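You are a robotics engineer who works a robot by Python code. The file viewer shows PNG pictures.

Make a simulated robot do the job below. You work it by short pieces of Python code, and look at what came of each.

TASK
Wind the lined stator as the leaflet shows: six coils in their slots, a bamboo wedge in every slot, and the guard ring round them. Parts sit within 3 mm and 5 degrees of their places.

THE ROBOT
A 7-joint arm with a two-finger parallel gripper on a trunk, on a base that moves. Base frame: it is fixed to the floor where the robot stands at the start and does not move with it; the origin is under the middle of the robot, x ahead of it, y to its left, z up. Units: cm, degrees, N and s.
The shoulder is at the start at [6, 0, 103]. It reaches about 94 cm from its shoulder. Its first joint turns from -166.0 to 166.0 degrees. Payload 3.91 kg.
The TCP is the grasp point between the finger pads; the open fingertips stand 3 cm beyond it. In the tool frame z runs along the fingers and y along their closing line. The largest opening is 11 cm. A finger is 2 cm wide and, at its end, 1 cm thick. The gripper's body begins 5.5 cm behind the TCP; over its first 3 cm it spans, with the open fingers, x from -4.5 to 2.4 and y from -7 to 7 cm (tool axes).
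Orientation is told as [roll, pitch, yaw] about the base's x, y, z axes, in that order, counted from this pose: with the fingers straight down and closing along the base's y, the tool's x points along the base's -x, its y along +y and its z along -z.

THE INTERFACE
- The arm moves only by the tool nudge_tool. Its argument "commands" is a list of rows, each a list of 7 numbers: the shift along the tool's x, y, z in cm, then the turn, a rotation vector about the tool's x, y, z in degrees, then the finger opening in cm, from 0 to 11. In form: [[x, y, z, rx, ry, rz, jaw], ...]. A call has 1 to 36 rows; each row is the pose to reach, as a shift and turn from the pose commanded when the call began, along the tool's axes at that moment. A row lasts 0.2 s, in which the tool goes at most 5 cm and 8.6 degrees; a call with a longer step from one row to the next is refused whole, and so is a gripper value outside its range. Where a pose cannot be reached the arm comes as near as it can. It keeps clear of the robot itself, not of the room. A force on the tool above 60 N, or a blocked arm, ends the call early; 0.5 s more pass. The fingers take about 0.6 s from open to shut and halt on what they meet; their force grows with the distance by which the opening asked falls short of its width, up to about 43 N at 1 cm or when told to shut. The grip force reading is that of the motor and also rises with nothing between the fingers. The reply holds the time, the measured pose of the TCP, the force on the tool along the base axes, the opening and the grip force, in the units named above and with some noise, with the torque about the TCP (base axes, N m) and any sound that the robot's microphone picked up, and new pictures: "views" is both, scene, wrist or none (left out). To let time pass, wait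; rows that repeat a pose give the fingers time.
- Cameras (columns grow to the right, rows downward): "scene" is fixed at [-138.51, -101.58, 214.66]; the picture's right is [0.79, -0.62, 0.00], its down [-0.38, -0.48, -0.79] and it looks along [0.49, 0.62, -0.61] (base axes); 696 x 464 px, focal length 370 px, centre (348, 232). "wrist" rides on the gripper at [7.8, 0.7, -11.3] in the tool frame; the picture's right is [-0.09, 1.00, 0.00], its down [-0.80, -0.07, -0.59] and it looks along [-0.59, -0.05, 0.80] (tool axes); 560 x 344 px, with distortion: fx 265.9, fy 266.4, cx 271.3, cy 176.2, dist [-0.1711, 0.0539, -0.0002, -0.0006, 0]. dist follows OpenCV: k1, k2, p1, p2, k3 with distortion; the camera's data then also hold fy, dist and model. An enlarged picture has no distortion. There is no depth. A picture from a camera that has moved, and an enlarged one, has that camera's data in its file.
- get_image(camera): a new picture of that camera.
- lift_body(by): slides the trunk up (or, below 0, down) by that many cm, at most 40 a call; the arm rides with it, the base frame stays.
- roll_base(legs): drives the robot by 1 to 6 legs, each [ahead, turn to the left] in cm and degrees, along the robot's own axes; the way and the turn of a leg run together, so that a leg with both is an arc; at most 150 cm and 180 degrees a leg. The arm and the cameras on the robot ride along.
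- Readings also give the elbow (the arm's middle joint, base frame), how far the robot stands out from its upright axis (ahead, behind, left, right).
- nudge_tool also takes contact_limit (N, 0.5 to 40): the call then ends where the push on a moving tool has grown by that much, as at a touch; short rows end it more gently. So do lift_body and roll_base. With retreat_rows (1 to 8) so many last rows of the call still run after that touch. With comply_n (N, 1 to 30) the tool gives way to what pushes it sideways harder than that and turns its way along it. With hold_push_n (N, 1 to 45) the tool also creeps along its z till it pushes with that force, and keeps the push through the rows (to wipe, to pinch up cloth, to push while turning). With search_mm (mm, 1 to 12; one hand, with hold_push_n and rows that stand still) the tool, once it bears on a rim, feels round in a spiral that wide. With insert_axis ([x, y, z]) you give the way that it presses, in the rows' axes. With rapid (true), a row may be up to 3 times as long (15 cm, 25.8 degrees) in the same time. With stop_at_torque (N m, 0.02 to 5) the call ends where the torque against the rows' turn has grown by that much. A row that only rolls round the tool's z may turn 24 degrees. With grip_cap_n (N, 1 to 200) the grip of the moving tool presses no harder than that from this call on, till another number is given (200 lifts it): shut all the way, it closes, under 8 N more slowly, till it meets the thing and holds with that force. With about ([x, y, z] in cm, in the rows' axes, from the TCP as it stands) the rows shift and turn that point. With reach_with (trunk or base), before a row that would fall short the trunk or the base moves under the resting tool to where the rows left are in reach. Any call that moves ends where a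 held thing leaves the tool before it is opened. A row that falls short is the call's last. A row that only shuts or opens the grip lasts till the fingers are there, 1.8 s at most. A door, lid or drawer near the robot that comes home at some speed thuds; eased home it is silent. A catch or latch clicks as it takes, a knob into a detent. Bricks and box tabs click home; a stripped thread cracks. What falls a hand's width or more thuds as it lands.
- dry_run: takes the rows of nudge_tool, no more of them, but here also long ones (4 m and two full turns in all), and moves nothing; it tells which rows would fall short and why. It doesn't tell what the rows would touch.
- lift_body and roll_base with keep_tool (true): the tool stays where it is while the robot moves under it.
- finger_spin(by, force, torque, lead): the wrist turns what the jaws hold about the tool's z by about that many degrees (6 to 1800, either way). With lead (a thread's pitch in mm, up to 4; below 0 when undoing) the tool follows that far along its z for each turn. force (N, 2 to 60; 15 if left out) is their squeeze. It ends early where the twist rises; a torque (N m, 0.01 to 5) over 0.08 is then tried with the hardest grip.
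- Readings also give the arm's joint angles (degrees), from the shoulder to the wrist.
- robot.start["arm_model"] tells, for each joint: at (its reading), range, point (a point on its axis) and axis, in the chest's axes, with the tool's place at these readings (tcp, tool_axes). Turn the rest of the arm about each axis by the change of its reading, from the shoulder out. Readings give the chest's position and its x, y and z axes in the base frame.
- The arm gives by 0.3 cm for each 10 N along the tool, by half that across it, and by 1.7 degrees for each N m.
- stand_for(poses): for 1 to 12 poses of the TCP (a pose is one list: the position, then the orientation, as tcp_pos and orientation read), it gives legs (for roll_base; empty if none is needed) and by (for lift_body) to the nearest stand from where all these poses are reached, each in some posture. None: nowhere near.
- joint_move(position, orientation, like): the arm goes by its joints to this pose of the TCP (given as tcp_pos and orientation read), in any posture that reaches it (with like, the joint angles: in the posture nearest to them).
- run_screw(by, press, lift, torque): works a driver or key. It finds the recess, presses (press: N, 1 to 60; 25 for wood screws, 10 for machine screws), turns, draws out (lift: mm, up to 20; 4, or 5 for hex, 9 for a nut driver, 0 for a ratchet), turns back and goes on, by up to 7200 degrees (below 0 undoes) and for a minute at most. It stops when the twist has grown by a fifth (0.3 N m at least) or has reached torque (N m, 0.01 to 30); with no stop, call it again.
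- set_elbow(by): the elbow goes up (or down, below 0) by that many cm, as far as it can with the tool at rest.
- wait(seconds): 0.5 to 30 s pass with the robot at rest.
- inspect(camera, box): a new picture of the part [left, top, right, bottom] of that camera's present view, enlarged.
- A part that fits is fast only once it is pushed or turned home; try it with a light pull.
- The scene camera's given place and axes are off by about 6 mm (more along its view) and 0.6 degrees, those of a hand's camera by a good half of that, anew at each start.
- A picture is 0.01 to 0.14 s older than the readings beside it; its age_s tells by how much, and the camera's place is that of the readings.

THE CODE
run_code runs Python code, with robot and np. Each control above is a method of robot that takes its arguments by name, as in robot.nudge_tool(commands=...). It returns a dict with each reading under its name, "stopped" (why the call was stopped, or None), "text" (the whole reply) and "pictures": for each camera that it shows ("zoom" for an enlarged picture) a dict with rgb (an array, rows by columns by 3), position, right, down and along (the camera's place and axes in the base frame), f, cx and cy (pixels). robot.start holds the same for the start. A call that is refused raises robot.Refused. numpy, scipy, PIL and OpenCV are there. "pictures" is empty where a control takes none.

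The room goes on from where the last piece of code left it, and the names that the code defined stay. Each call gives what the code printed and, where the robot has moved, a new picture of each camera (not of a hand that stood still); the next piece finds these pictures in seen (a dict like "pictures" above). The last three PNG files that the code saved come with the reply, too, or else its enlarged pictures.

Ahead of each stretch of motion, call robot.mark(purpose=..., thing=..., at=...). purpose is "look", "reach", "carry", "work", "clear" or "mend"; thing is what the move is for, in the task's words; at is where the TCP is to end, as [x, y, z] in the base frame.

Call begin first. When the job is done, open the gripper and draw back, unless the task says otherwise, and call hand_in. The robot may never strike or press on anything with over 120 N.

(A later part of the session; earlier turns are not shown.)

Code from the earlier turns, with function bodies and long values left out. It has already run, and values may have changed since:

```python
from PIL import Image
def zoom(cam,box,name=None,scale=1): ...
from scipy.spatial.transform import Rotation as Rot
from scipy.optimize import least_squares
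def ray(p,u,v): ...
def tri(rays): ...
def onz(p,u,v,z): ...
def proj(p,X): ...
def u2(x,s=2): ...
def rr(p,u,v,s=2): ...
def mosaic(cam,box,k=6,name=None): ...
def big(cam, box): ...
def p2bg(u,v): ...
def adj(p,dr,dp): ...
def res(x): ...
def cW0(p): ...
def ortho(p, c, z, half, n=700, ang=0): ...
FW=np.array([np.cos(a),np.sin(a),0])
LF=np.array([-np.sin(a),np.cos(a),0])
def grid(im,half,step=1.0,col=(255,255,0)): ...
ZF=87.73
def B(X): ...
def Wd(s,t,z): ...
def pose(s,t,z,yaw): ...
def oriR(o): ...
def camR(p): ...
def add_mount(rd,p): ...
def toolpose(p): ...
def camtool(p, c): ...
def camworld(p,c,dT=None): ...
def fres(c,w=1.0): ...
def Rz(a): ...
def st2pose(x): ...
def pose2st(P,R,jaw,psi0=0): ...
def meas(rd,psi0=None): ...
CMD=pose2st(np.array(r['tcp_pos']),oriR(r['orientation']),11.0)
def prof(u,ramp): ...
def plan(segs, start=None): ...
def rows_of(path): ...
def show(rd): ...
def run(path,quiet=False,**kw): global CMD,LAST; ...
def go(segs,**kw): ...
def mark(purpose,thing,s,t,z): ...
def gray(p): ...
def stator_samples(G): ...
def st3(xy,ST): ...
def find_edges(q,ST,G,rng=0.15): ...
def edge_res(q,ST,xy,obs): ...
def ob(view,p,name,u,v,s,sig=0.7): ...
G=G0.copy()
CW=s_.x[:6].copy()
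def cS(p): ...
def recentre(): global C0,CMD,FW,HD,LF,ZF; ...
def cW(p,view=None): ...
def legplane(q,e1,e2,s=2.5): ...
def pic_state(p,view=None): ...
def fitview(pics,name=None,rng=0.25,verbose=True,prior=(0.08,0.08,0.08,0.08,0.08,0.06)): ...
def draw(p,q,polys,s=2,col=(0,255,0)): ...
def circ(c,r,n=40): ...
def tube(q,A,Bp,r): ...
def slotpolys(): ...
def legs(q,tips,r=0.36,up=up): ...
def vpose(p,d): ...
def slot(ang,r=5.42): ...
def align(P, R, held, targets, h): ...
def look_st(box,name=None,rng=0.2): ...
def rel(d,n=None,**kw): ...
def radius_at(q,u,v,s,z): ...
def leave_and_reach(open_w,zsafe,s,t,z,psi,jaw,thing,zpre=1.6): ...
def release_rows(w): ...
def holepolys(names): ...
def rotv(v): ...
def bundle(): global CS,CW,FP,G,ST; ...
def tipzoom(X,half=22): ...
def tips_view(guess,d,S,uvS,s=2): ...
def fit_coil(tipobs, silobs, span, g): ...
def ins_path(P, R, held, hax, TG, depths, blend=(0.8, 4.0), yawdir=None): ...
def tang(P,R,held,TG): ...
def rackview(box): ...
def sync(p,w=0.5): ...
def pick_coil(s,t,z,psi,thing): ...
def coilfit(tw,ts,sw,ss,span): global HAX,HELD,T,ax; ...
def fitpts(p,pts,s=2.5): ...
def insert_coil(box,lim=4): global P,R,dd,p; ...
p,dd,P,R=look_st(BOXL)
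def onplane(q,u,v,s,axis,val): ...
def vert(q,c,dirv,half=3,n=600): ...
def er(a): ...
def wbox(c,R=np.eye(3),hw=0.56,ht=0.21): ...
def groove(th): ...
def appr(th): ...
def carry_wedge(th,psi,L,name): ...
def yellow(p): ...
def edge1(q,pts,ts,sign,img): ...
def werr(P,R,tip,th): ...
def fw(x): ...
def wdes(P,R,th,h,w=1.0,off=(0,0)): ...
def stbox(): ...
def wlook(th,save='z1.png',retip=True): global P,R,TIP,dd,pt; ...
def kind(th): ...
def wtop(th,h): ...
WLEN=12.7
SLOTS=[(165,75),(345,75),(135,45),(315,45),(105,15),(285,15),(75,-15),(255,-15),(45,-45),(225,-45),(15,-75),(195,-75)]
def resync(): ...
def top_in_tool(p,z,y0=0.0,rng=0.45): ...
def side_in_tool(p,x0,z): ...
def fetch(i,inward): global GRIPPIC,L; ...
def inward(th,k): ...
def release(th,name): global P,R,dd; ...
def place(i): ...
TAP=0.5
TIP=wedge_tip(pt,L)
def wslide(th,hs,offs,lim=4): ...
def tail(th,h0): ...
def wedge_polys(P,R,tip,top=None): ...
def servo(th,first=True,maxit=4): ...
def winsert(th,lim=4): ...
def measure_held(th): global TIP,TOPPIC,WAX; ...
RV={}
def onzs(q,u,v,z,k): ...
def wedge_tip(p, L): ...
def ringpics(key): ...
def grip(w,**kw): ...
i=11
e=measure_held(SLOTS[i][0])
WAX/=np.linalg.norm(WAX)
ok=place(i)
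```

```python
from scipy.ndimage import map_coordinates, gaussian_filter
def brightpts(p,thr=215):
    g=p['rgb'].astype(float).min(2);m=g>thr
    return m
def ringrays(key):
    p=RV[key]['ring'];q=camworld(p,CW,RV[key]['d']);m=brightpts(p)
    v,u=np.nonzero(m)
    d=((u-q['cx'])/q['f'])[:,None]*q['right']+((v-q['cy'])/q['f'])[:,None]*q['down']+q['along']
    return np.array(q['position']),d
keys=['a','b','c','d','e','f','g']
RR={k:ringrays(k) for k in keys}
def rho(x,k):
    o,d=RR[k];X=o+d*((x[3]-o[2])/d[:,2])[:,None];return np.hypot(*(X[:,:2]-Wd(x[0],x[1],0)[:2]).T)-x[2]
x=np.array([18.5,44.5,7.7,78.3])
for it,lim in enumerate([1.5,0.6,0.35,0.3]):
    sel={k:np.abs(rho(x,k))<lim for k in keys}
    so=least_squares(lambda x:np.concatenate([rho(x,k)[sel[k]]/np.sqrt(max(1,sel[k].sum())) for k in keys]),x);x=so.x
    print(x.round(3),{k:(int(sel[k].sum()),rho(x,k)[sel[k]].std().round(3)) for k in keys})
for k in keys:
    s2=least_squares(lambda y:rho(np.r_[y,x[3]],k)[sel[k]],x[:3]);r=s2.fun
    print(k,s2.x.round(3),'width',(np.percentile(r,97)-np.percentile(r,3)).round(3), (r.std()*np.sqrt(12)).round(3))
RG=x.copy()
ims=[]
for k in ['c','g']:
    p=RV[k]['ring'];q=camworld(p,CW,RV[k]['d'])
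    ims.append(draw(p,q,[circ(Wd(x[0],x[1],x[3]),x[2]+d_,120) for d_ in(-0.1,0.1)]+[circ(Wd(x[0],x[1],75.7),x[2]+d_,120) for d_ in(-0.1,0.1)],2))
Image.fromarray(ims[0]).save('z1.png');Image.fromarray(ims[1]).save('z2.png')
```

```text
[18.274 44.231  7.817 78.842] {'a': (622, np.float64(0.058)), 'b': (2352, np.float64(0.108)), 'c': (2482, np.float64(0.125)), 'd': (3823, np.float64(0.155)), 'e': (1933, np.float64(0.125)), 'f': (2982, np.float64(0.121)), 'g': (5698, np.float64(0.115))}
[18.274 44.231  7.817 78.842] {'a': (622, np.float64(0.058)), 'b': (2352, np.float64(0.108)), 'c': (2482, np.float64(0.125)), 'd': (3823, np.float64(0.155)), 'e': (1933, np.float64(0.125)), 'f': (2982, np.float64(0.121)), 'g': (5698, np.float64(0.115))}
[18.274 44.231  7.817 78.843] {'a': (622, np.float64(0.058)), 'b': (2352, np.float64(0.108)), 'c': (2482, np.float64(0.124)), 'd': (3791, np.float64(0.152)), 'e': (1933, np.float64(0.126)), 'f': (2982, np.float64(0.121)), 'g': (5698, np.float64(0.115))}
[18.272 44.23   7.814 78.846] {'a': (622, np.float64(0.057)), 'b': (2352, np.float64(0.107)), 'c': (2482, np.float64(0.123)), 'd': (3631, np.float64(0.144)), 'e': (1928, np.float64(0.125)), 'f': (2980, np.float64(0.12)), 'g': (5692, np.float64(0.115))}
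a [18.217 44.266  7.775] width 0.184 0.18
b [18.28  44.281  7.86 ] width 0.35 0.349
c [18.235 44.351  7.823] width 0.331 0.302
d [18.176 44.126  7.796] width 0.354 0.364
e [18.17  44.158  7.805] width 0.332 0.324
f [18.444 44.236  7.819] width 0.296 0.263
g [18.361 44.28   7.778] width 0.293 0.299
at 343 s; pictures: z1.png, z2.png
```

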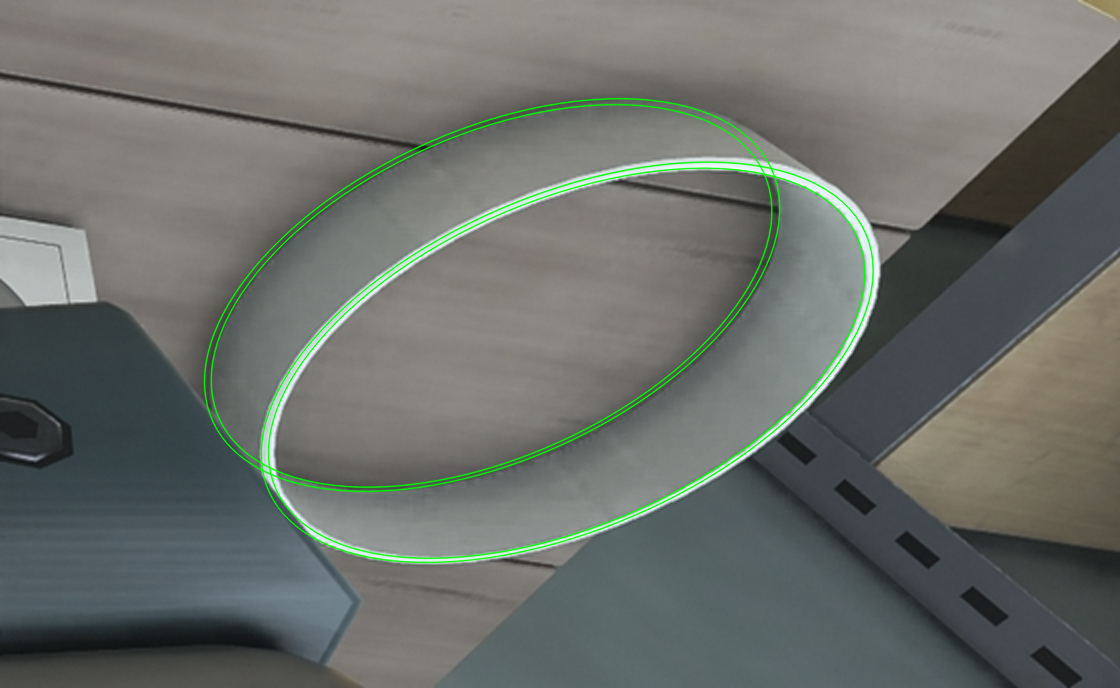

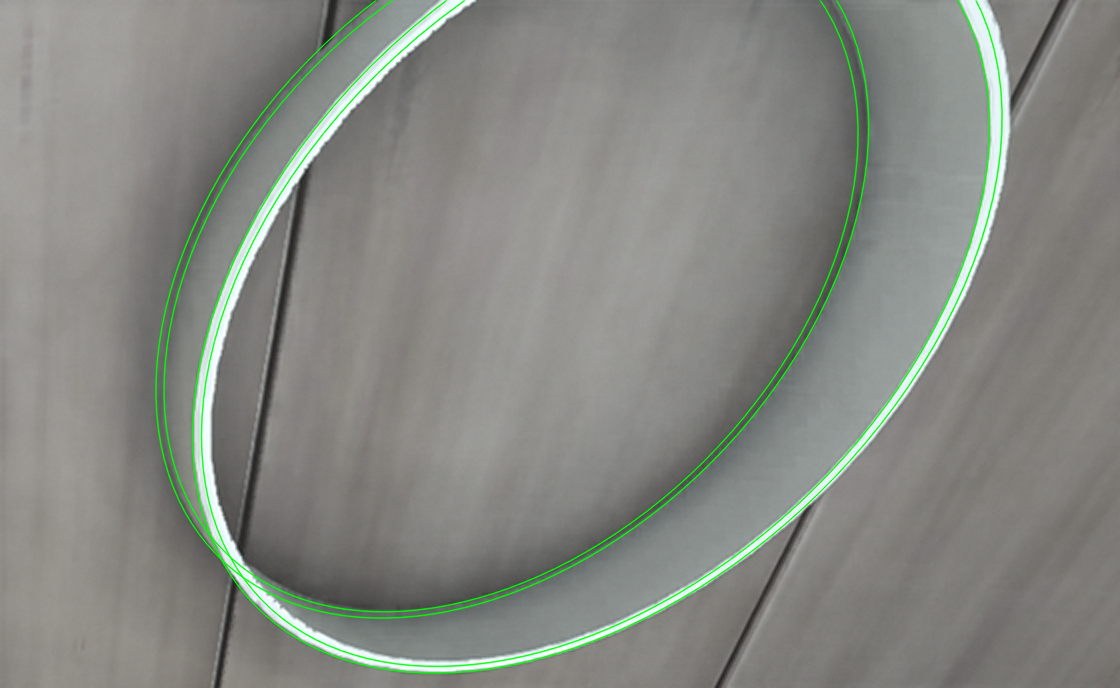

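```python
RC=np.array([18.3,44.25]);RM=7.8;RTOP=78.85
resync()
gs,gt=RC+RM*np.array([np.cos(np.radians(225)),np.sin(np.radians(225))]);ZR=RTOP+3.05-0.9
k=inward(195,0.15)
path=plan([dict(s=CMD[0]+k[0],t=CMD[1]+k[1],n=2),dict(z=98,n=5,ov=2),dict(s=gs,t=gt,psi=-45,a=0,b=0,jaw=2.2,ov=1),dict(z=83.3,n=9,ov=7),dict(z=ZR+0.15,n=5,ov=2)])
tip=path[:,2]-3.05;rad=np.hypot(path[:,0],path[:,1])
print(np.c_[path.round(1),tip.round(1)])
assert (tip[(rad>4.6)&(rad<12)]>93.5).all()
assert (tip[(path[:,0]<8.5)]>84).all()
assert (np.hypot(path[:,0]-gs,path[:,1]-gt)[tip<RTOP+0.6]<0.1).all()
r=robot.dry_run(commands=rows_of(path));print(r['text'][:300])
assert 'every row is in reach' in r['text']
mark('reach','guard ring',gs,gt,ZR)
rd=run(path)
pg=zoom('wrist',[232,90,332,170],'z1.png',2)
RV['h']=dict(ring=zoom('wrist',[250,0,560,215]),d=np.zeros(6),m=meas(rd))
print(pic_state(pg))
```

```text
[[ -4.2  -1.3  94.9 -75.1  -0.1   0.2   0.8  91.9]
 [ -4.1  -1.2  95.8 -75.1  -0.1   0.2   0.8  92.7]
 [ -4.1  -1.2  97.  -75.1  -0.1   0.2   0.8  94. ]
 [ -4.1  -1.2  97.8 -75.1  -0.1   0.2   0.8  94.8]
 [ -3.9  -0.9  98.  -74.9  -0.1   0.2   0.8  95. ]
 [ -3.2   0.9  98.  -73.5  -0.1   0.2   0.9  95. ]
 [ -1.8   4.2  98.  -71.   -0.1   0.1   1.   95. ]
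 [ -0.2   7.8  98.  -68.3  -0.1   0.1   1.1  95. ]
 [  1.3  11.5  98.  -65.5  -0.1   0.1   1.2  95. ]
 [  2.8  15.1  98.  -62.8  -0.1   0.1   1.4  95. ]
 [  4.4  18.8  98.  -60.1  -0.1   0.1   1.5  95. ]
 [  5.9  22.4  97.8 -57.3  -0.1   0.1   1.6  94.7]
 [  7.4  26.   96.6 -54.6  -0.    0.1   1.8  93.5]
 [  9.   29.7  94.3 -51.8  -0.    0.    1.9  91.3]
 [ 10.5  33.3  91.9 -49.1  -0.    0.    2.   88.8]
 [ 11.9  36.6  89.4 -46.6  -0.    0.    2.1  86.4]
 [ 12.7  38.4  87.  -45.2  -0.    0.    2.2  83.9]
 [ 12.8  38.7  84.7 -45.    0.    0.    2.2  81.7]
 [ 12.8  38.7  83.4 -45.    0.    0.    2.2  80.4]
 [ 12.8  38.7  82.6 -45.    0.    0.    2.2  79.6]
 [ 12.8  38.7  81.8 -45.    0.    0.    2.2  78.8]
 [ 12.8  38.7  81.3 -45.    0.    0.    2.2  78.2]
 [ 12.8  38.7  81.1 -45.    0.    0.    2.2  78.1]]
every row is in reach
t 348.0 stopped None | cmd [ 12.78  38.73  81.15 -45.     0.     0.     2.2 ] | meas [ 12.68  38.63  80.86 -45.2    0.1    0.2    2.19] | F(s,t,z) [-0.9  0.6 -0.6] T [0.01, 0.0, 0.0] grip 0.0
    ["joints allow a turn about the tool's z of: [120.0, -280.0]"]
[ 12.636  38.868  81.06  -45.192   0.122   0.19    2.2  ]
at 348 s; pictures: scene, wrist, z1.png
```

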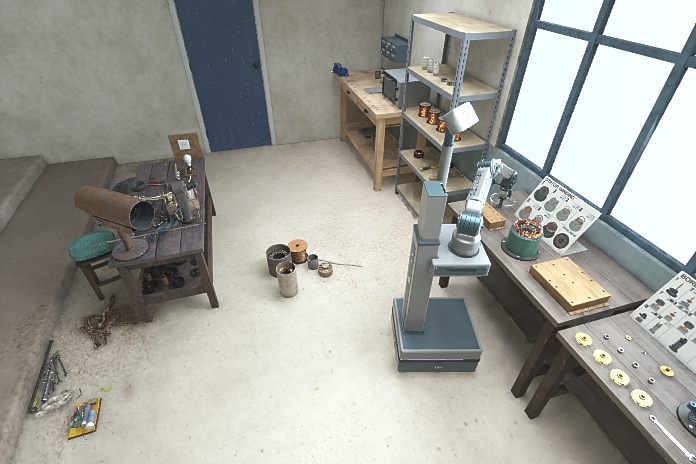

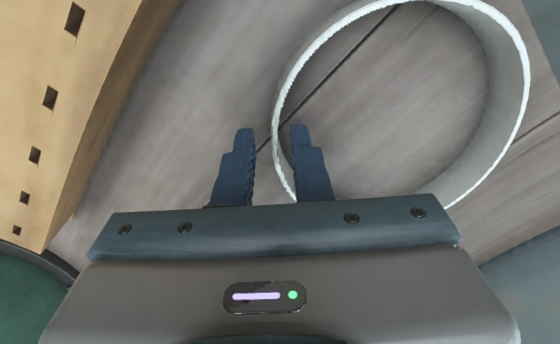

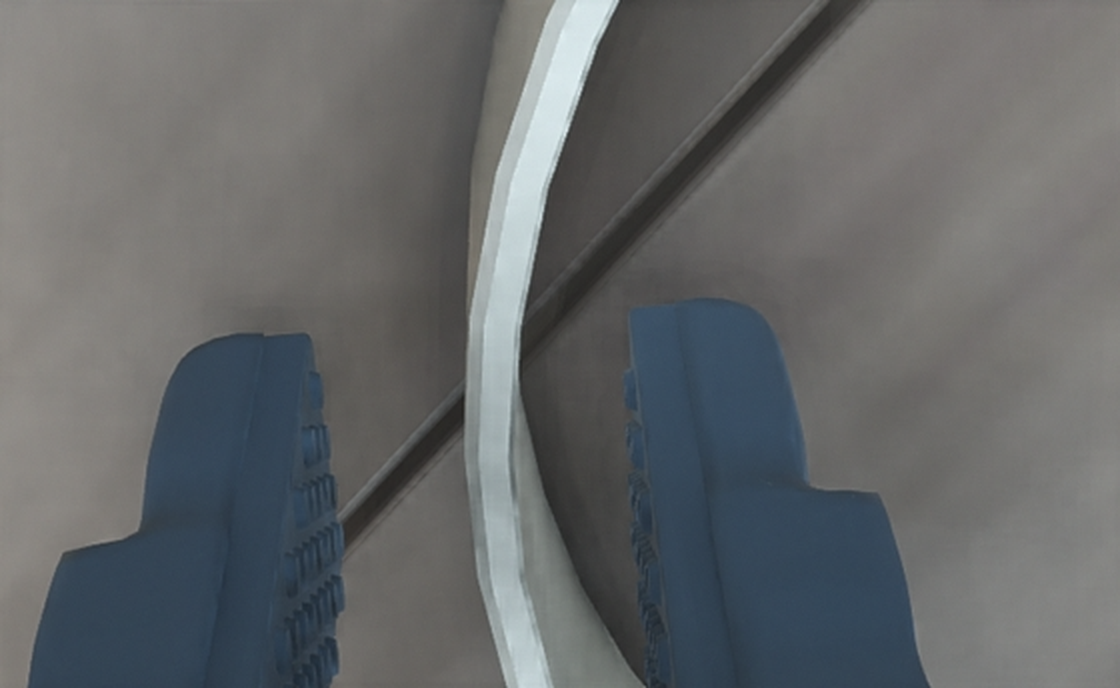

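```python
def ringR(x): return Rot.from_rotvec(np.radians([x[3],x[4],0])).as_matrix()
def ringpts(x,r,ang,dz=0):
    a=np.radians(ang);return x[:3]+np.c_[r*np.cos(a),r*np.sin(a),dz+0*a]@ringR(x).T
def ringedges(p,x,rng=0.6,minc=35):
    q=camtool(p,CW);g=gaussian_filter(p['rgb'].astype(float).min(2),0.6);H,W=g.shape;out=[]
    rs=np.arange(-rng,rng+1e-6,0.01)
    for a in np.arange(0,360,3.):
        uv=proj(q,ringpts(x,RM+rs,a+0*rs))
        if uv.min()<1 or uv[:,0].max()>W-2 or uv[:,1].max()>H-2: continue
        v=map_coordinates(g,[uv[:,1],uv[:,0]],order=1);j=v.argmax()
        if v[j]<170: continue
        lo=v[:j+1].min();hi=v[j:].min()
        if v[j]-max(lo,hi)<minc: continue
        i0=j
        while i0>0 and v[i0]>(v[j]+lo)/2: i0-=1
        i1=j
        while i1<len(v)-1 and v[i1]>(v[j]+hi)/2: i1+=1
        if 0.15<rs[i1]-rs[i0]<0.55: out.append([a,*uv[i0],*uv[i1]])
    return q,np.array(out)
def ringres(q,E,x):
    R_=ringR(x);n=R_[:,2];o=np.array(q['position']);res=[]
    for c in(1,3):
        d=((E[:,c]-q['cx'])/q['f'])[:,None]*q['right']+((E[:,c+1]-q['cy'])/q['f'])[:,None]*q['down']+q['along']
        X=o+d*(((x[:3]-o)@n)/(d@n))[:,None];res.append(np.linalg.norm(X-x[:3],axis=1))
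    return np.array(res)
def ringfit(pics,x0,free,rm=None,verbose=True):
    x=np.array(x0,float);free=np.array(free)
    for rng in(0.8,0.45):
        EE=[ringedges(p,x,rng) for p in pics];EE=[e for e in EE if len(e[1])]
        def f(y):
            z=x.copy();z[free]=y;return np.concatenate([ringres(q,E,z).mean(0)-(rm or RM) for q,E in EE])
        so=least_squares(f,x[free],loss='soft_l1',f_scale=0.03);x[free]=so.x
    if verbose: print('ring in tool',x.round(3),'n',[len(e[1]) for e in EE],'rms',so.fun.std().round(3),'width',np.round([np.median(np.diff(ringres(q,E,x),axis=0)) for q,E in EE],3))
    return x
def ringzooms(): return [zoom('wrist',b) for b in([255,0,425,105],[400,0,560,105],[400,100,560,210],[255,100,375,205])]
pz=ringzooms();PZ0=pz
x0=[0,7.95,2.1,0,0]
xa=ringfit(pz,x0,[0,1,2]);xb=ringfit(pz,xa,[0,1,2,3,4])
for rm in(7.7,7.9): ringfit(pz,xa,[0,1,2],rm)
Pm,Rm=toolpose(pz[0]);print('level plane in tool', np.degrees(Rm.T@[0,0,-1])[:2].round(2))
an=np.linspace(0,360,121)
ims=[draw(p,camtool(p,CW),[ringpts(xa,r,an,dz) for r in(7.65,7.95) for dz in(0,3.0)],1.3) for p in pz]
Image.fromarray(np.vstack([np.hstack(ims[:2]),np.hstack([ims[3],ims[2]])])).save('z1.png')
```

```text
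ring in tool [-0.063  7.874  2.063  0.     0.   ] n [16, 17, 23, 15] rms 0.014 width [0.37 0.33 0.32 0.33]
ring in tool [-0.056  7.882  2.092 -0.148 -0.263] n [16, 17, 23, 15] rms 0.008 width [0.369 0.32  0.321 0.339]
ring in tool [0.042 7.78  1.885 0.    0.   ] n [16, 16, 23, 15] rms 0.014 width [0.37 0.32 0.32 0.33]
ring in tool [-0.167  7.968  2.241  0.     0.   ] n [17, 18, 23, 15] rms 0.015 width [0.37 0.33 0.32 0.35]
level plane in tool [-0.19  0.12]
at 348 s; pictures: z1.png
```

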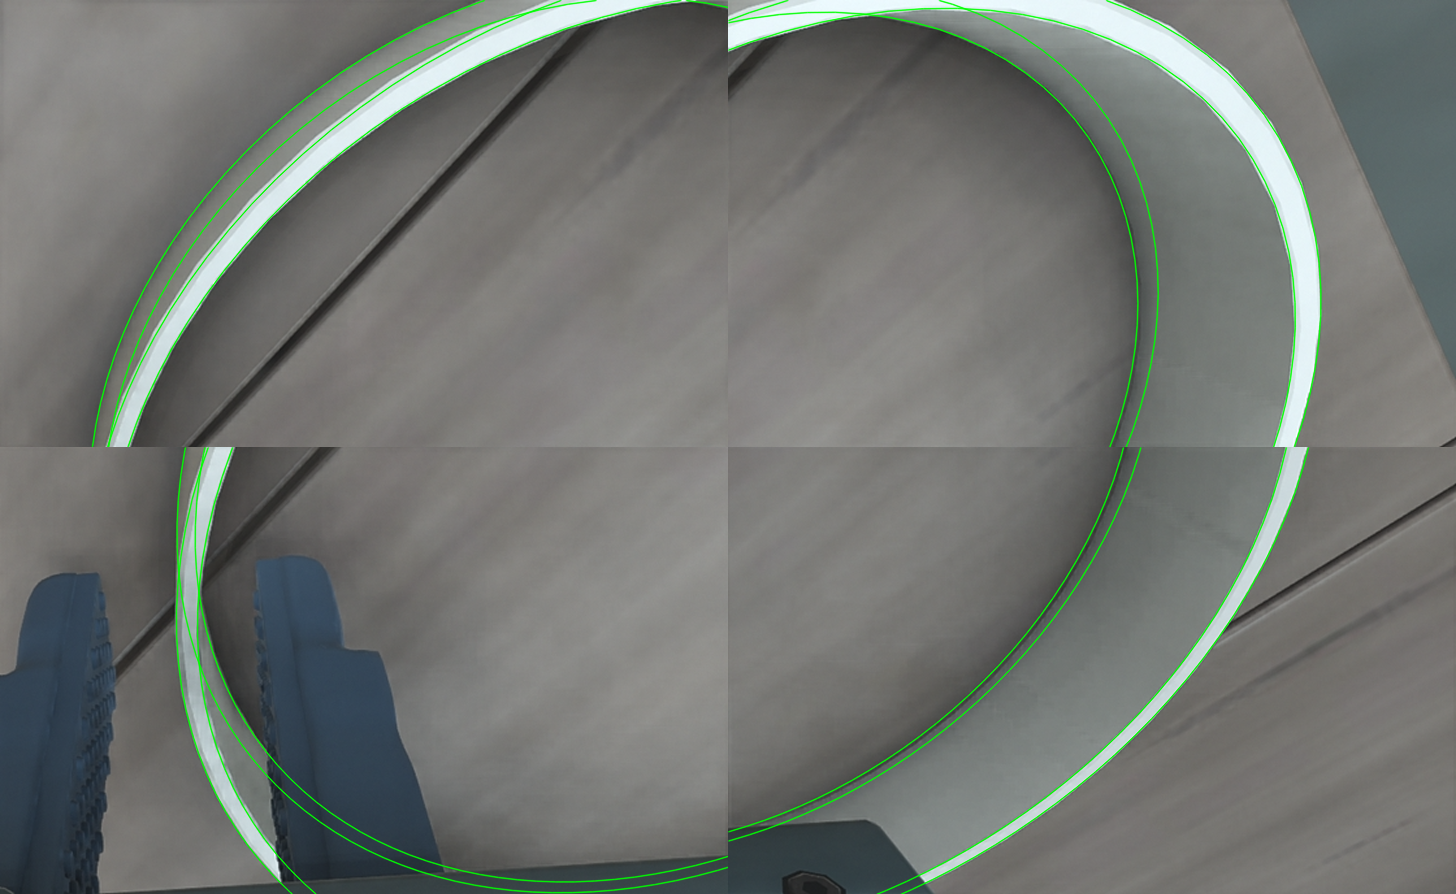

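```python
m=meas(LAST);CMD[:4]=[m[0]+0.05,m[1]+0.08,80.97,m[3]]
rd=grip(0);assert 0.15<rd['width']<0.5
xg=ringfit(ringzooms(),[0,7.8,2.1,0,0],[0,1,2,3,4])
mark('carry','guard ring',0,-7.8,ZF+6.5)
rd=go([dict(z=CMD[2]+4,n=5)]);assert not rd['stopped']
pz=ringzooms();xr=ringfit(pz,xg,[0,1,2,3,4])
ims=[draw(p,camtool(p,CW),[ringpts(xr,r,an,dz) for r in(7.65,7.95) for dz in(0,)],1.3) for p in pz]
Image.fromarray(np.vstack([np.hstack(ims[:2]),np.hstack([ims[3],ims[2]])])).save('z1.png')
if np.abs(xr[3:]).max()<3 and abs(xr[2]-xg[2])<0.5:
    zh=ZF+6.3+3.0+xr[2]
    path=plan([dict(z=zh+0.7,n=7),dict(s=0,t=-7.8,psi=0,a=0,b=0,ov=4),dict(z=zh-0.5,n=3,ov=2)])
    c=path[:,:2]+7.8*np.c_[-np.sin(np.radians(path[:,3])),np.cos(np.radians(path[:,3]))];bot=path[:,2]-xr[2]-3
    print(np.c_[path[:,:4],c,bot].round(1))
    assert (bot[np.hypot(*c.T)<18]>ZF+5.5).all()
    assert (bot[np.hypot(*(c-RC).T)>3]>84).all()
    # clear of the leaflet
    assert ((c[:,1]-8>31.5)|(c[:,0]+8<17.8+(bot-75.7)*0.667-2)).all()
    r=robot.dry_run(commands=rows_of(path));assert 'every row is in reach' in r['text'],r['text']
    rd=run(path)
```

```text
t 348.7 stopped None | cmd [ 12.73  38.71  80.97 -45.2    0.     0.     0.  ] | meas [ 12.66  38.57  80.89 -44.8    0.2    0.1    0.27] | F(s,t,z) [-0.3 -0.   0.6] T [-0.02, -0.01, 0.01] grip 43.1
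    ['mean force: [-0.07, 0.11, -0.23]', "joints allow a turn about the tool's z of: [120.0, -280.0]"]
ring in tool [-0.048  7.761  2.067 -0.004 -0.235] n [16, 17, 23, 4] rms 0.006 width [0.37 0.32 0.32 0.37]
t 350.2 stopped None | cmd [ 12.73  38.71  84.97 -45.2    0.     0.     0.  ] | meas [ 12.76  38.67  84.81 -44.8    0.3    0.1    0.27] | F(s,t,z) [ 0.   0.2 -0.2] T [0.0, 0.02, -0.02] grip 43.1
    ["joints allow a turn about the tool's z of: [120.0, -280.0]"]
ring in tool [-0.041  7.757  2.062  0.064 -0.181] n [16, 17, 23, 3] rms 0.007 width [0.37 0.32 0.32 0.37]
[[ 12.7  38.7  85.3 -45.2  18.3  44.2  80.2]
 [ 12.7  38.7  87.2 -45.2  18.3  44.2  82.1]
 [ 12.7  38.7  90.7 -45.2  18.3  44.2  85.6]
 [ 12.6  38.4  94.5 -44.9  18.1  43.9  89.4]
 [ 12.1  36.4  97.9 -43.   17.4  42.1  92.9]
 [ 11.1  32.9  99.8 -39.6  16.1  38.9  94.7]
 [ 10.1  29.  100.1 -35.8  14.6  35.3  95.1]
 [  9.   25.1 100.1 -32.   13.2  31.8  95.1]
 [  8.   21.3 100.1 -28.3  11.6  28.1  95.1]
 [  6.9  17.4 100.1 -24.5  10.1  24.5  95.1]
 [  5.8  13.5 100.1 -20.7   8.6  20.8  95.1]
 [  4.8   9.6 100.1 -17.    7.   17.1  95.1]
 [  3.7   5.8 100.1 -13.2   5.5  13.4  95.1]
 [  2.7   1.9 100.1  -9.4   3.9   9.6  95.1]
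 [  1.6  -2.  100.1  -5.7   2.4   5.8  95.1]
 [  0.6  -5.5 100.1  -2.2   0.9   2.3  95.1]
 [  0.1  -7.5  99.9  -0.3   0.1   0.3  94.8]
 [  0.   -7.8  99.2   0.    0.    0.   94.1]
 [  0.   -7.8  98.9   0.    0.    0.   93.9]]
t 354.5 stopped None | cmd [ 0.   -7.8  98.94  0.    0.    0.    0.  ] | meas [ 0.23 -7.57 98.95  0.3   0.2  -0.1   0.27] | F(s,t,z) [-0.2 -0.4 -0.7] T [-0.02, 0.02, 0.0] grip 42.4
    ["joints allow a turn about the tool's z of: [240.0, -160.0]"]
at 354 s; pictures: scene, wrist, z1.png
```

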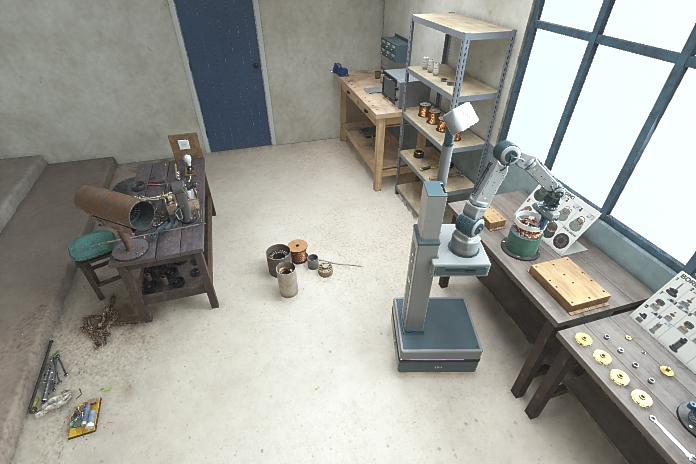

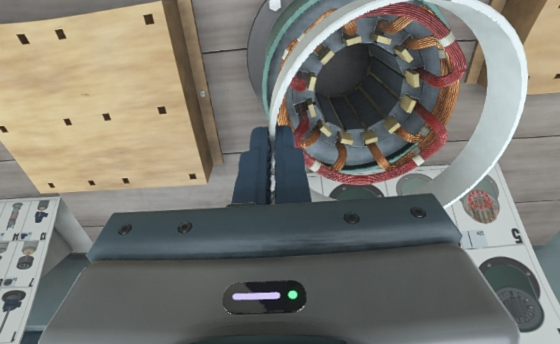

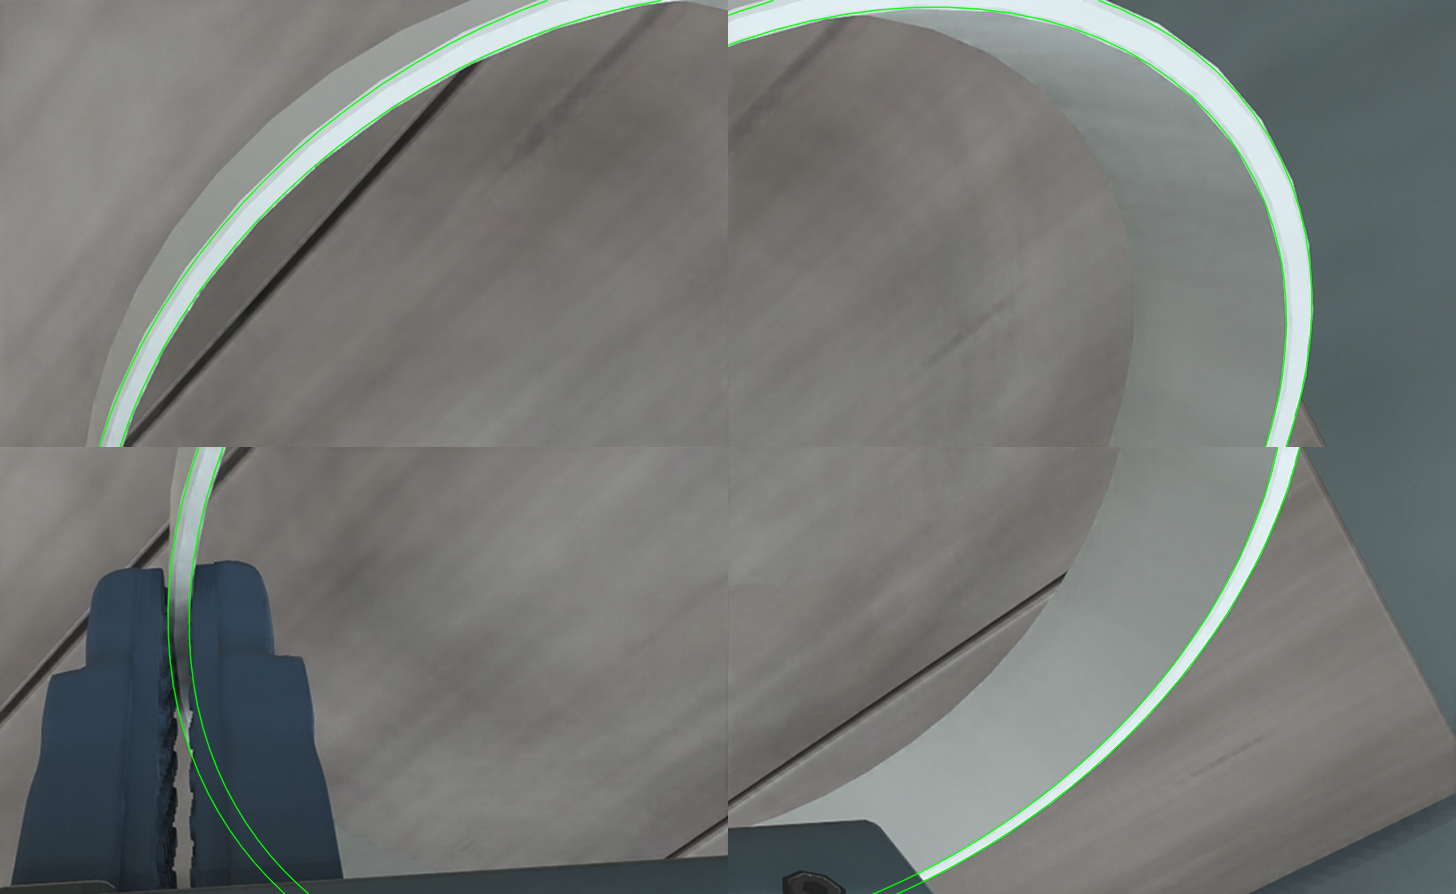

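```python
pz=ringzooms()
try: xr2=ringfit(pz,xr,[0,1,2,3,4])
except Exception as ex: print(ex)
pa=zoom('wrist',[262,0,472,190]);pb=zoom('wrist',[285,20,435,150])
dd,E=fitview([pa,pb],None,0.35,prior=(0.08,0.08,0.08,0.15,0.15,0.06));P,R=vpose(pa,dd)
print(pose2st(P,R,0,0).round(2),meas(LAST).round(2))
C=Wd(0,0,0)
polys=slotpolys()+[circ(Wd(0,0,ZF+0.8),r,97) for r in(8.1,8.5)]+[wtop(th,1.7) for th in range(15,360,30)]
Image.fromarray(draw(pa,camworld(pa,CW,dd),polys,2.6)).save('z1.png')
Image.fromarray(draw(pb,camworld(pb,CW,dd),polys,2.6)).save('z2.png')
ims=[draw(p,camtool(p,CW),[ringpts(xr,r,an,dz) for r in(7.65,7.95) for dz in(0,3)],1.3) for p in pz]
Image.fromarray(np.vstack([np.hstack(ims[:2]),np.hstack([ims[3],ims[2]])])).save('z3.png')
print(G)
```

```text
ring in tool [-0.05   7.699  1.978  0.521  0.165] n [14, 17, 22, 3] rms 0.017 width [0.371 0.321 0.315 0.432]
fitview [-0.002  0.007  0.027  0.091  0.058 -0.036] n [43, 33] rms 0.34
[ 0.32 -7.56 99.    0.35  0.29  0.02  0.  ] [ 0.23 -7.57 98.95  0.3   0.2  -0.1   0.27]
[4.247 4.749 0.604 0.466 5.943 3.908]
at 354 s; pictures: z1.png, z2.png, z3.png
```

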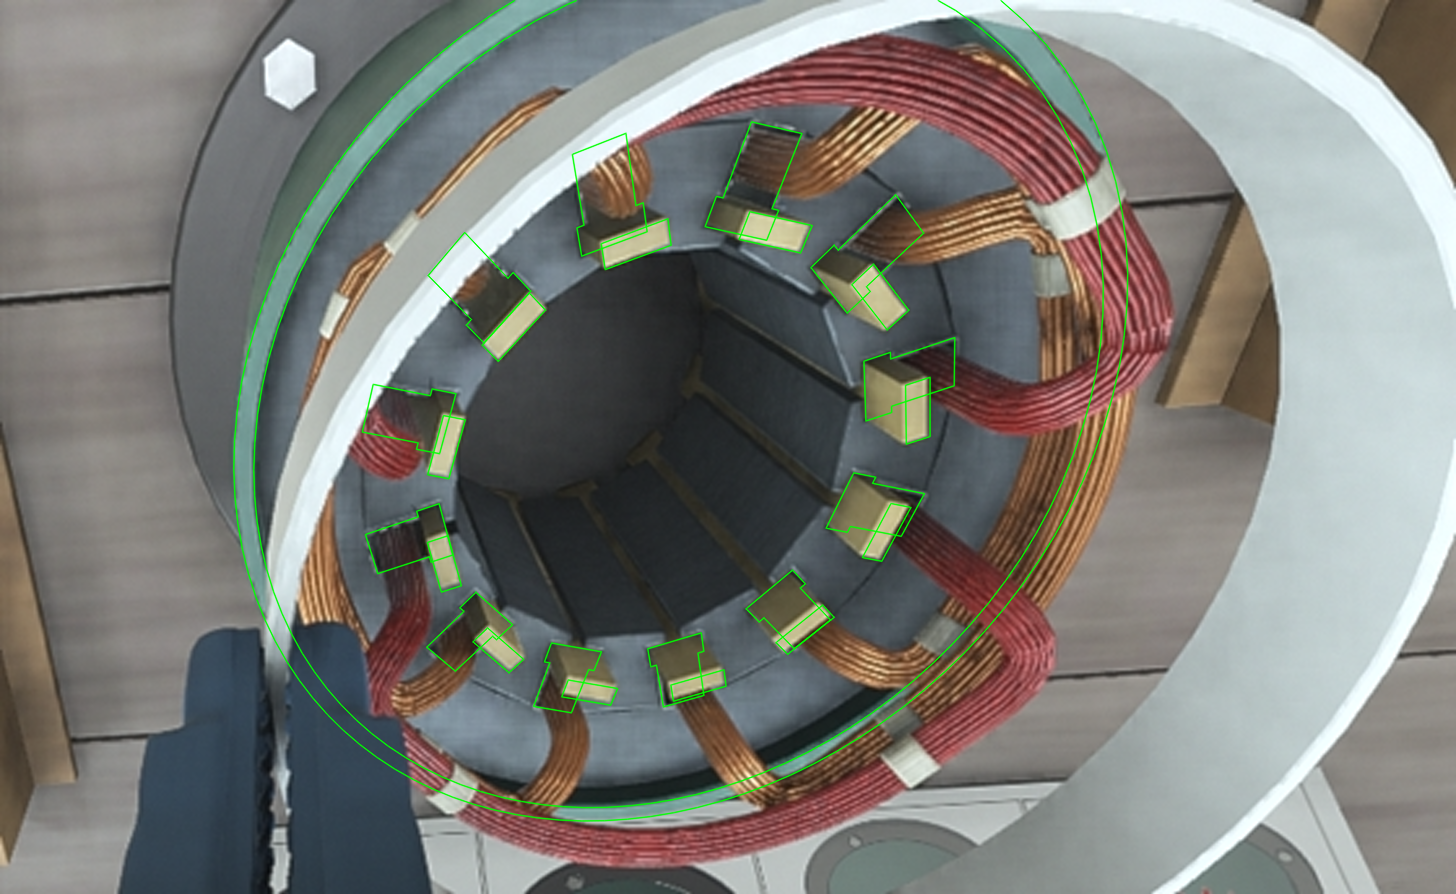

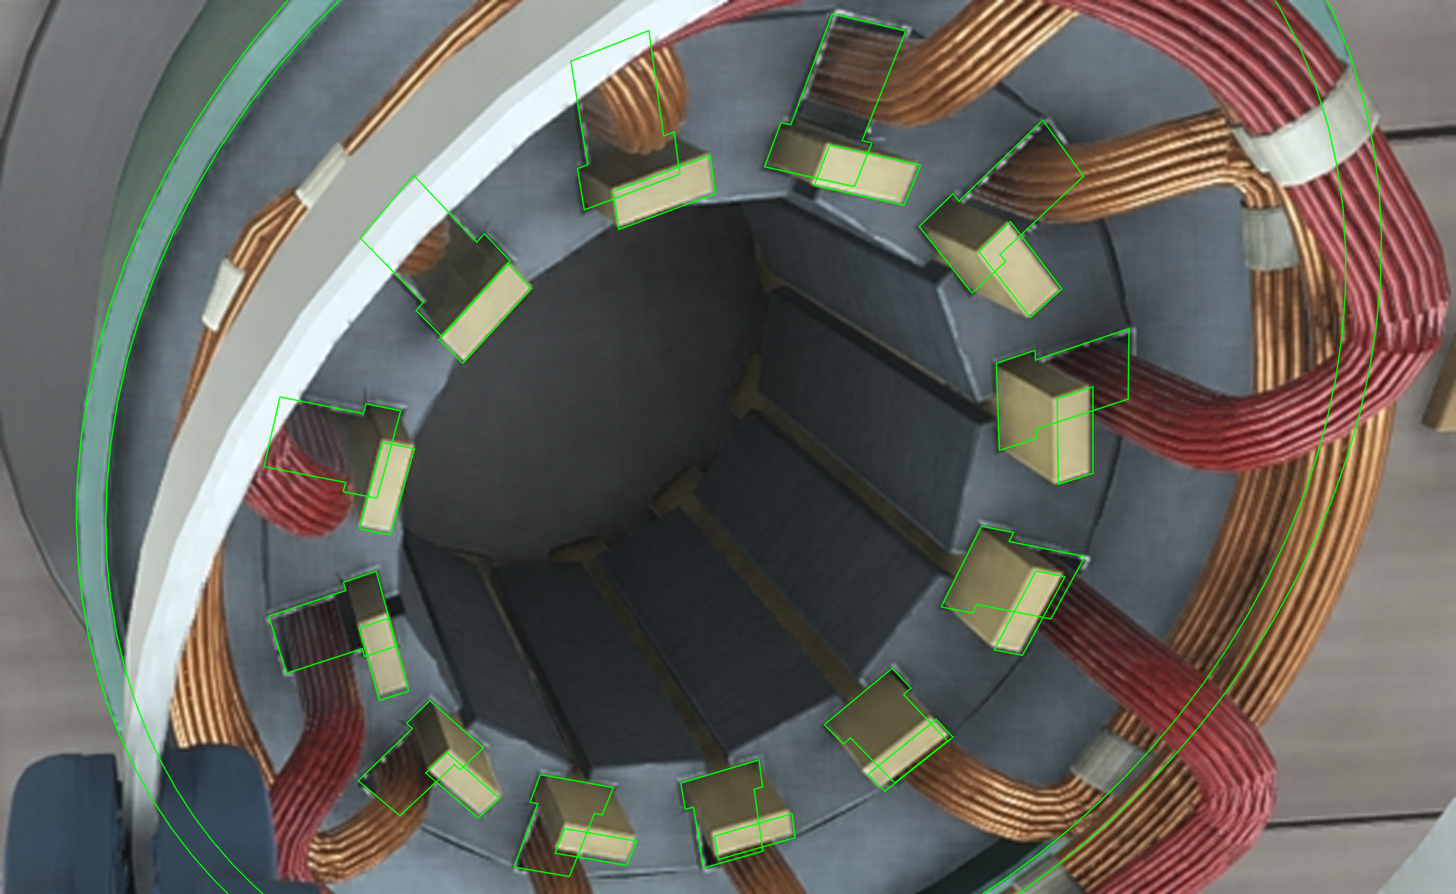

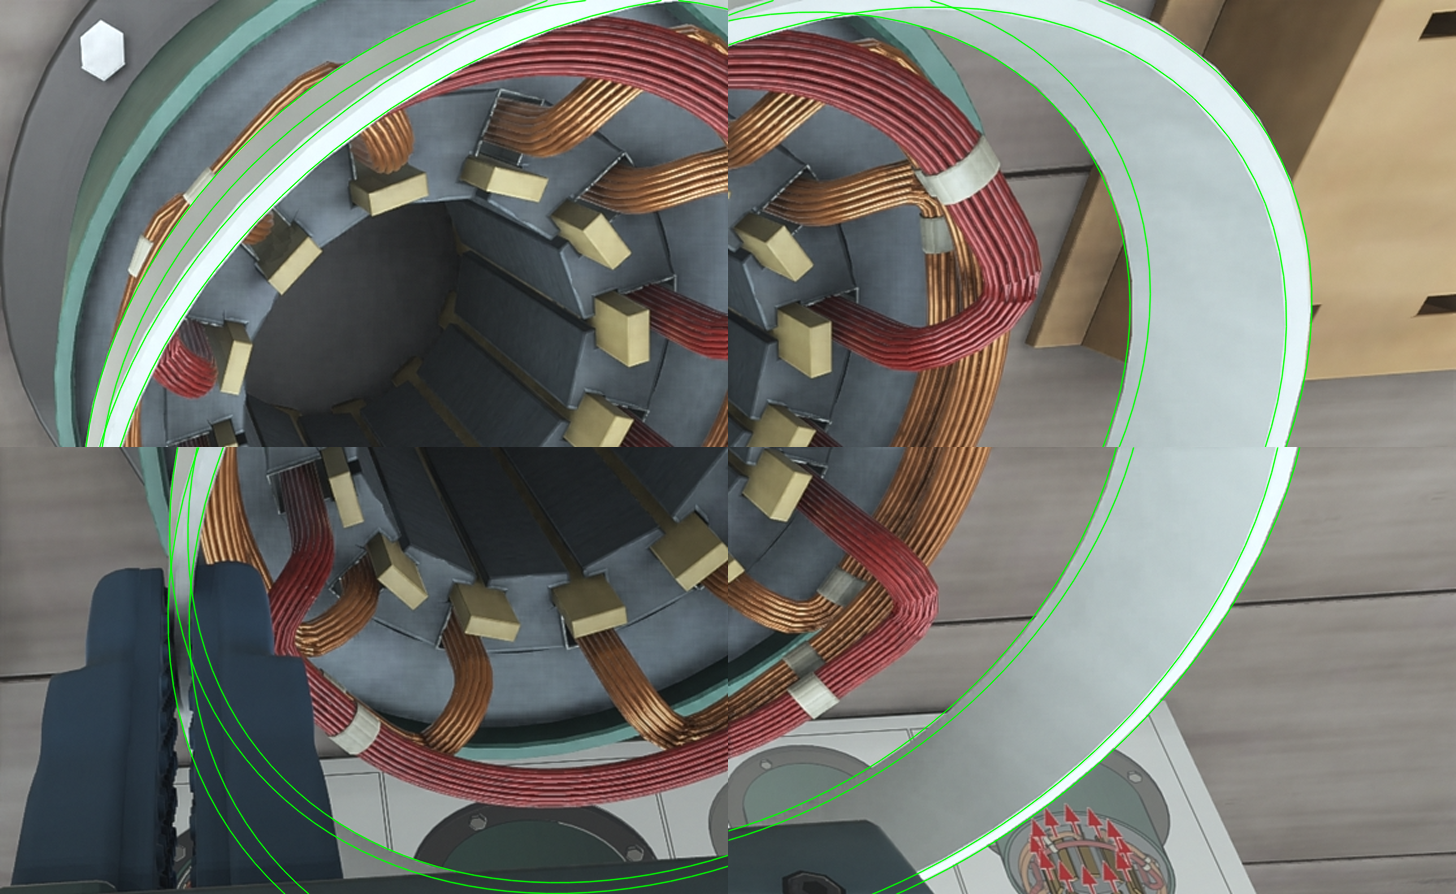

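```python
RB=xr[:3]+ringR(xr)@np.array([0,0,3.0]);RN=ringR(xr)[:,2]
def rstate(P,R):
    c=B(P+R@RB);n=-(R@RN);ts,tt=np.degrees(np.arcsin([n@FW,n@LF]))
    return np.array([c[0],c[1],c[2]-ZF,ts,tt,c[2]-ZF-7.95*np.sin(np.radians(np.hypot(ts,tt))),(P+R@np.array([0,0.5,3.05]))[2]-ZF])
def rdes(P,R,h,tilt,off=(0,0),level=1.0):
    n=R@RN;f=np.radians(tilt);s0=np.arcsin(-(n@FW))*(1-level)
    nd=-(np.sin(f)*LF+np.sin(s0)*FW+np.cos(f)*np.array([0,0,1.]));nd/=np.linalg.norm(nd)
    R2=Rot.from_rotvec(np.cross(n,nd)).as_matrix()@R;P2=Wd(off[0],off[1],ZF+h)-R2@RB
    return pose2st(P2,R2,CMD[6],CMD[3])-pose2st(P,R,CMD[6],CMD[3])
def rlook(save=True):
    global P,R,dd
    full=robot.get_image(camera='wrist')['pictures']['wrist'];uv=proj(full,circ(Wd(0,0,ZF),6.3))
    box=[int(max(0,uv[:,0].min())),int(max(0,uv[:,1].min())),int(min(560,uv[:,0].max())),int(min(210,uv[:,1].max()))]
    mid=(box[1]+box[3])//2
    ps=[zoom('wrist',box),zoom('wrist',[box[0],box[1],box[2],mid+5]),zoom('wrist',[box[0],mid-5,box[2],box[3]])]
    dd,E=fitview(ps,None,0.3,prior=(0.08,0.08,0.08,0.15,0.15,0.06));P,R=vpose(ps[0],dd)
    e=rstate(P,R);e2=rstate(np.array(LAST['tcp_pos']),oriR(LAST['orientation']))
    print('ring s,t,h,tilt s,t,low edge,fingertip: view',e.round(2),'reading',e2.round(2))
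    if save:
        polys=slotpolys()+[circ(Wd(0,0,ZF+0.8),r,97) for r in(8.1,8.5)]+[wtop(th,1.7) for th in range(15,360,30)]
        pa=zoom('wrist',[255,0,560,210]);q=camworld(pa,CW,dd)
        Image.fromarray(draw(pa,q,polys+[P+ringpts(xr,r,an,dz)@R.T for r,dz in((7.65,0),(7.95,0))],2.6)).save('z1.png')
        Image.fromarray(draw(ps[0],camworld(ps[0],CW,dd),polys,2.2)).save('z2.png')
    return e
e=rlook(False)
d=rdes(P,R,3.9,3.0)
mark('carry','guard ring',0,-7.5,ZF+6.6)
path=plan([dict(s=CMD[0]+d[0],t=CMD[1]+rdes(P,R,e[2],0.2)[1],n=2),rel(d,5,ov=2)])
rd=run(path,contact_limit=4)
e=rlook()
```

```text
fitview [-0.008  0.004  0.031  0.087  0.049 -0.056] n [25, 23, 17] rms 0.44
ring s,t,h,tilt s,t,low edge,fingertip: view [ 0.32  0.15  5.8  -0.17  0.36  5.74  7.85] reading [ 0.25  0.17  5.78 -0.28  0.26  5.73  7.82]
t 355.9 stopped None | cmd [-0.3  -7.71 97.39 -0.01  2.64  0.18  0.  ] | meas [-0.1  -7.77 97.36  0.4   3.1   0.2   0.27] | F(s,t,z) [0.3 0.  0.1] T [-0.02, 0.01, -0.01] grip 42.7
    ["joints allow a turn about the tool's z of: [240.0, -170.0]"]
fitview [ 0.003  0.005  0.007  0.082 -0.015  0.003] n [39, 23, 19] rms 0.38
ring s,t,h,tilt s,t,low edge,fingertip: view [-0.15 -0.24  3.89  0.16  3.25  3.44  6.3 ] reading [-0.12 -0.3   3.81 -0.    3.16  3.37  6.21]
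at 356 s; pictures: scene, wrist, z1.png, z2.png
```

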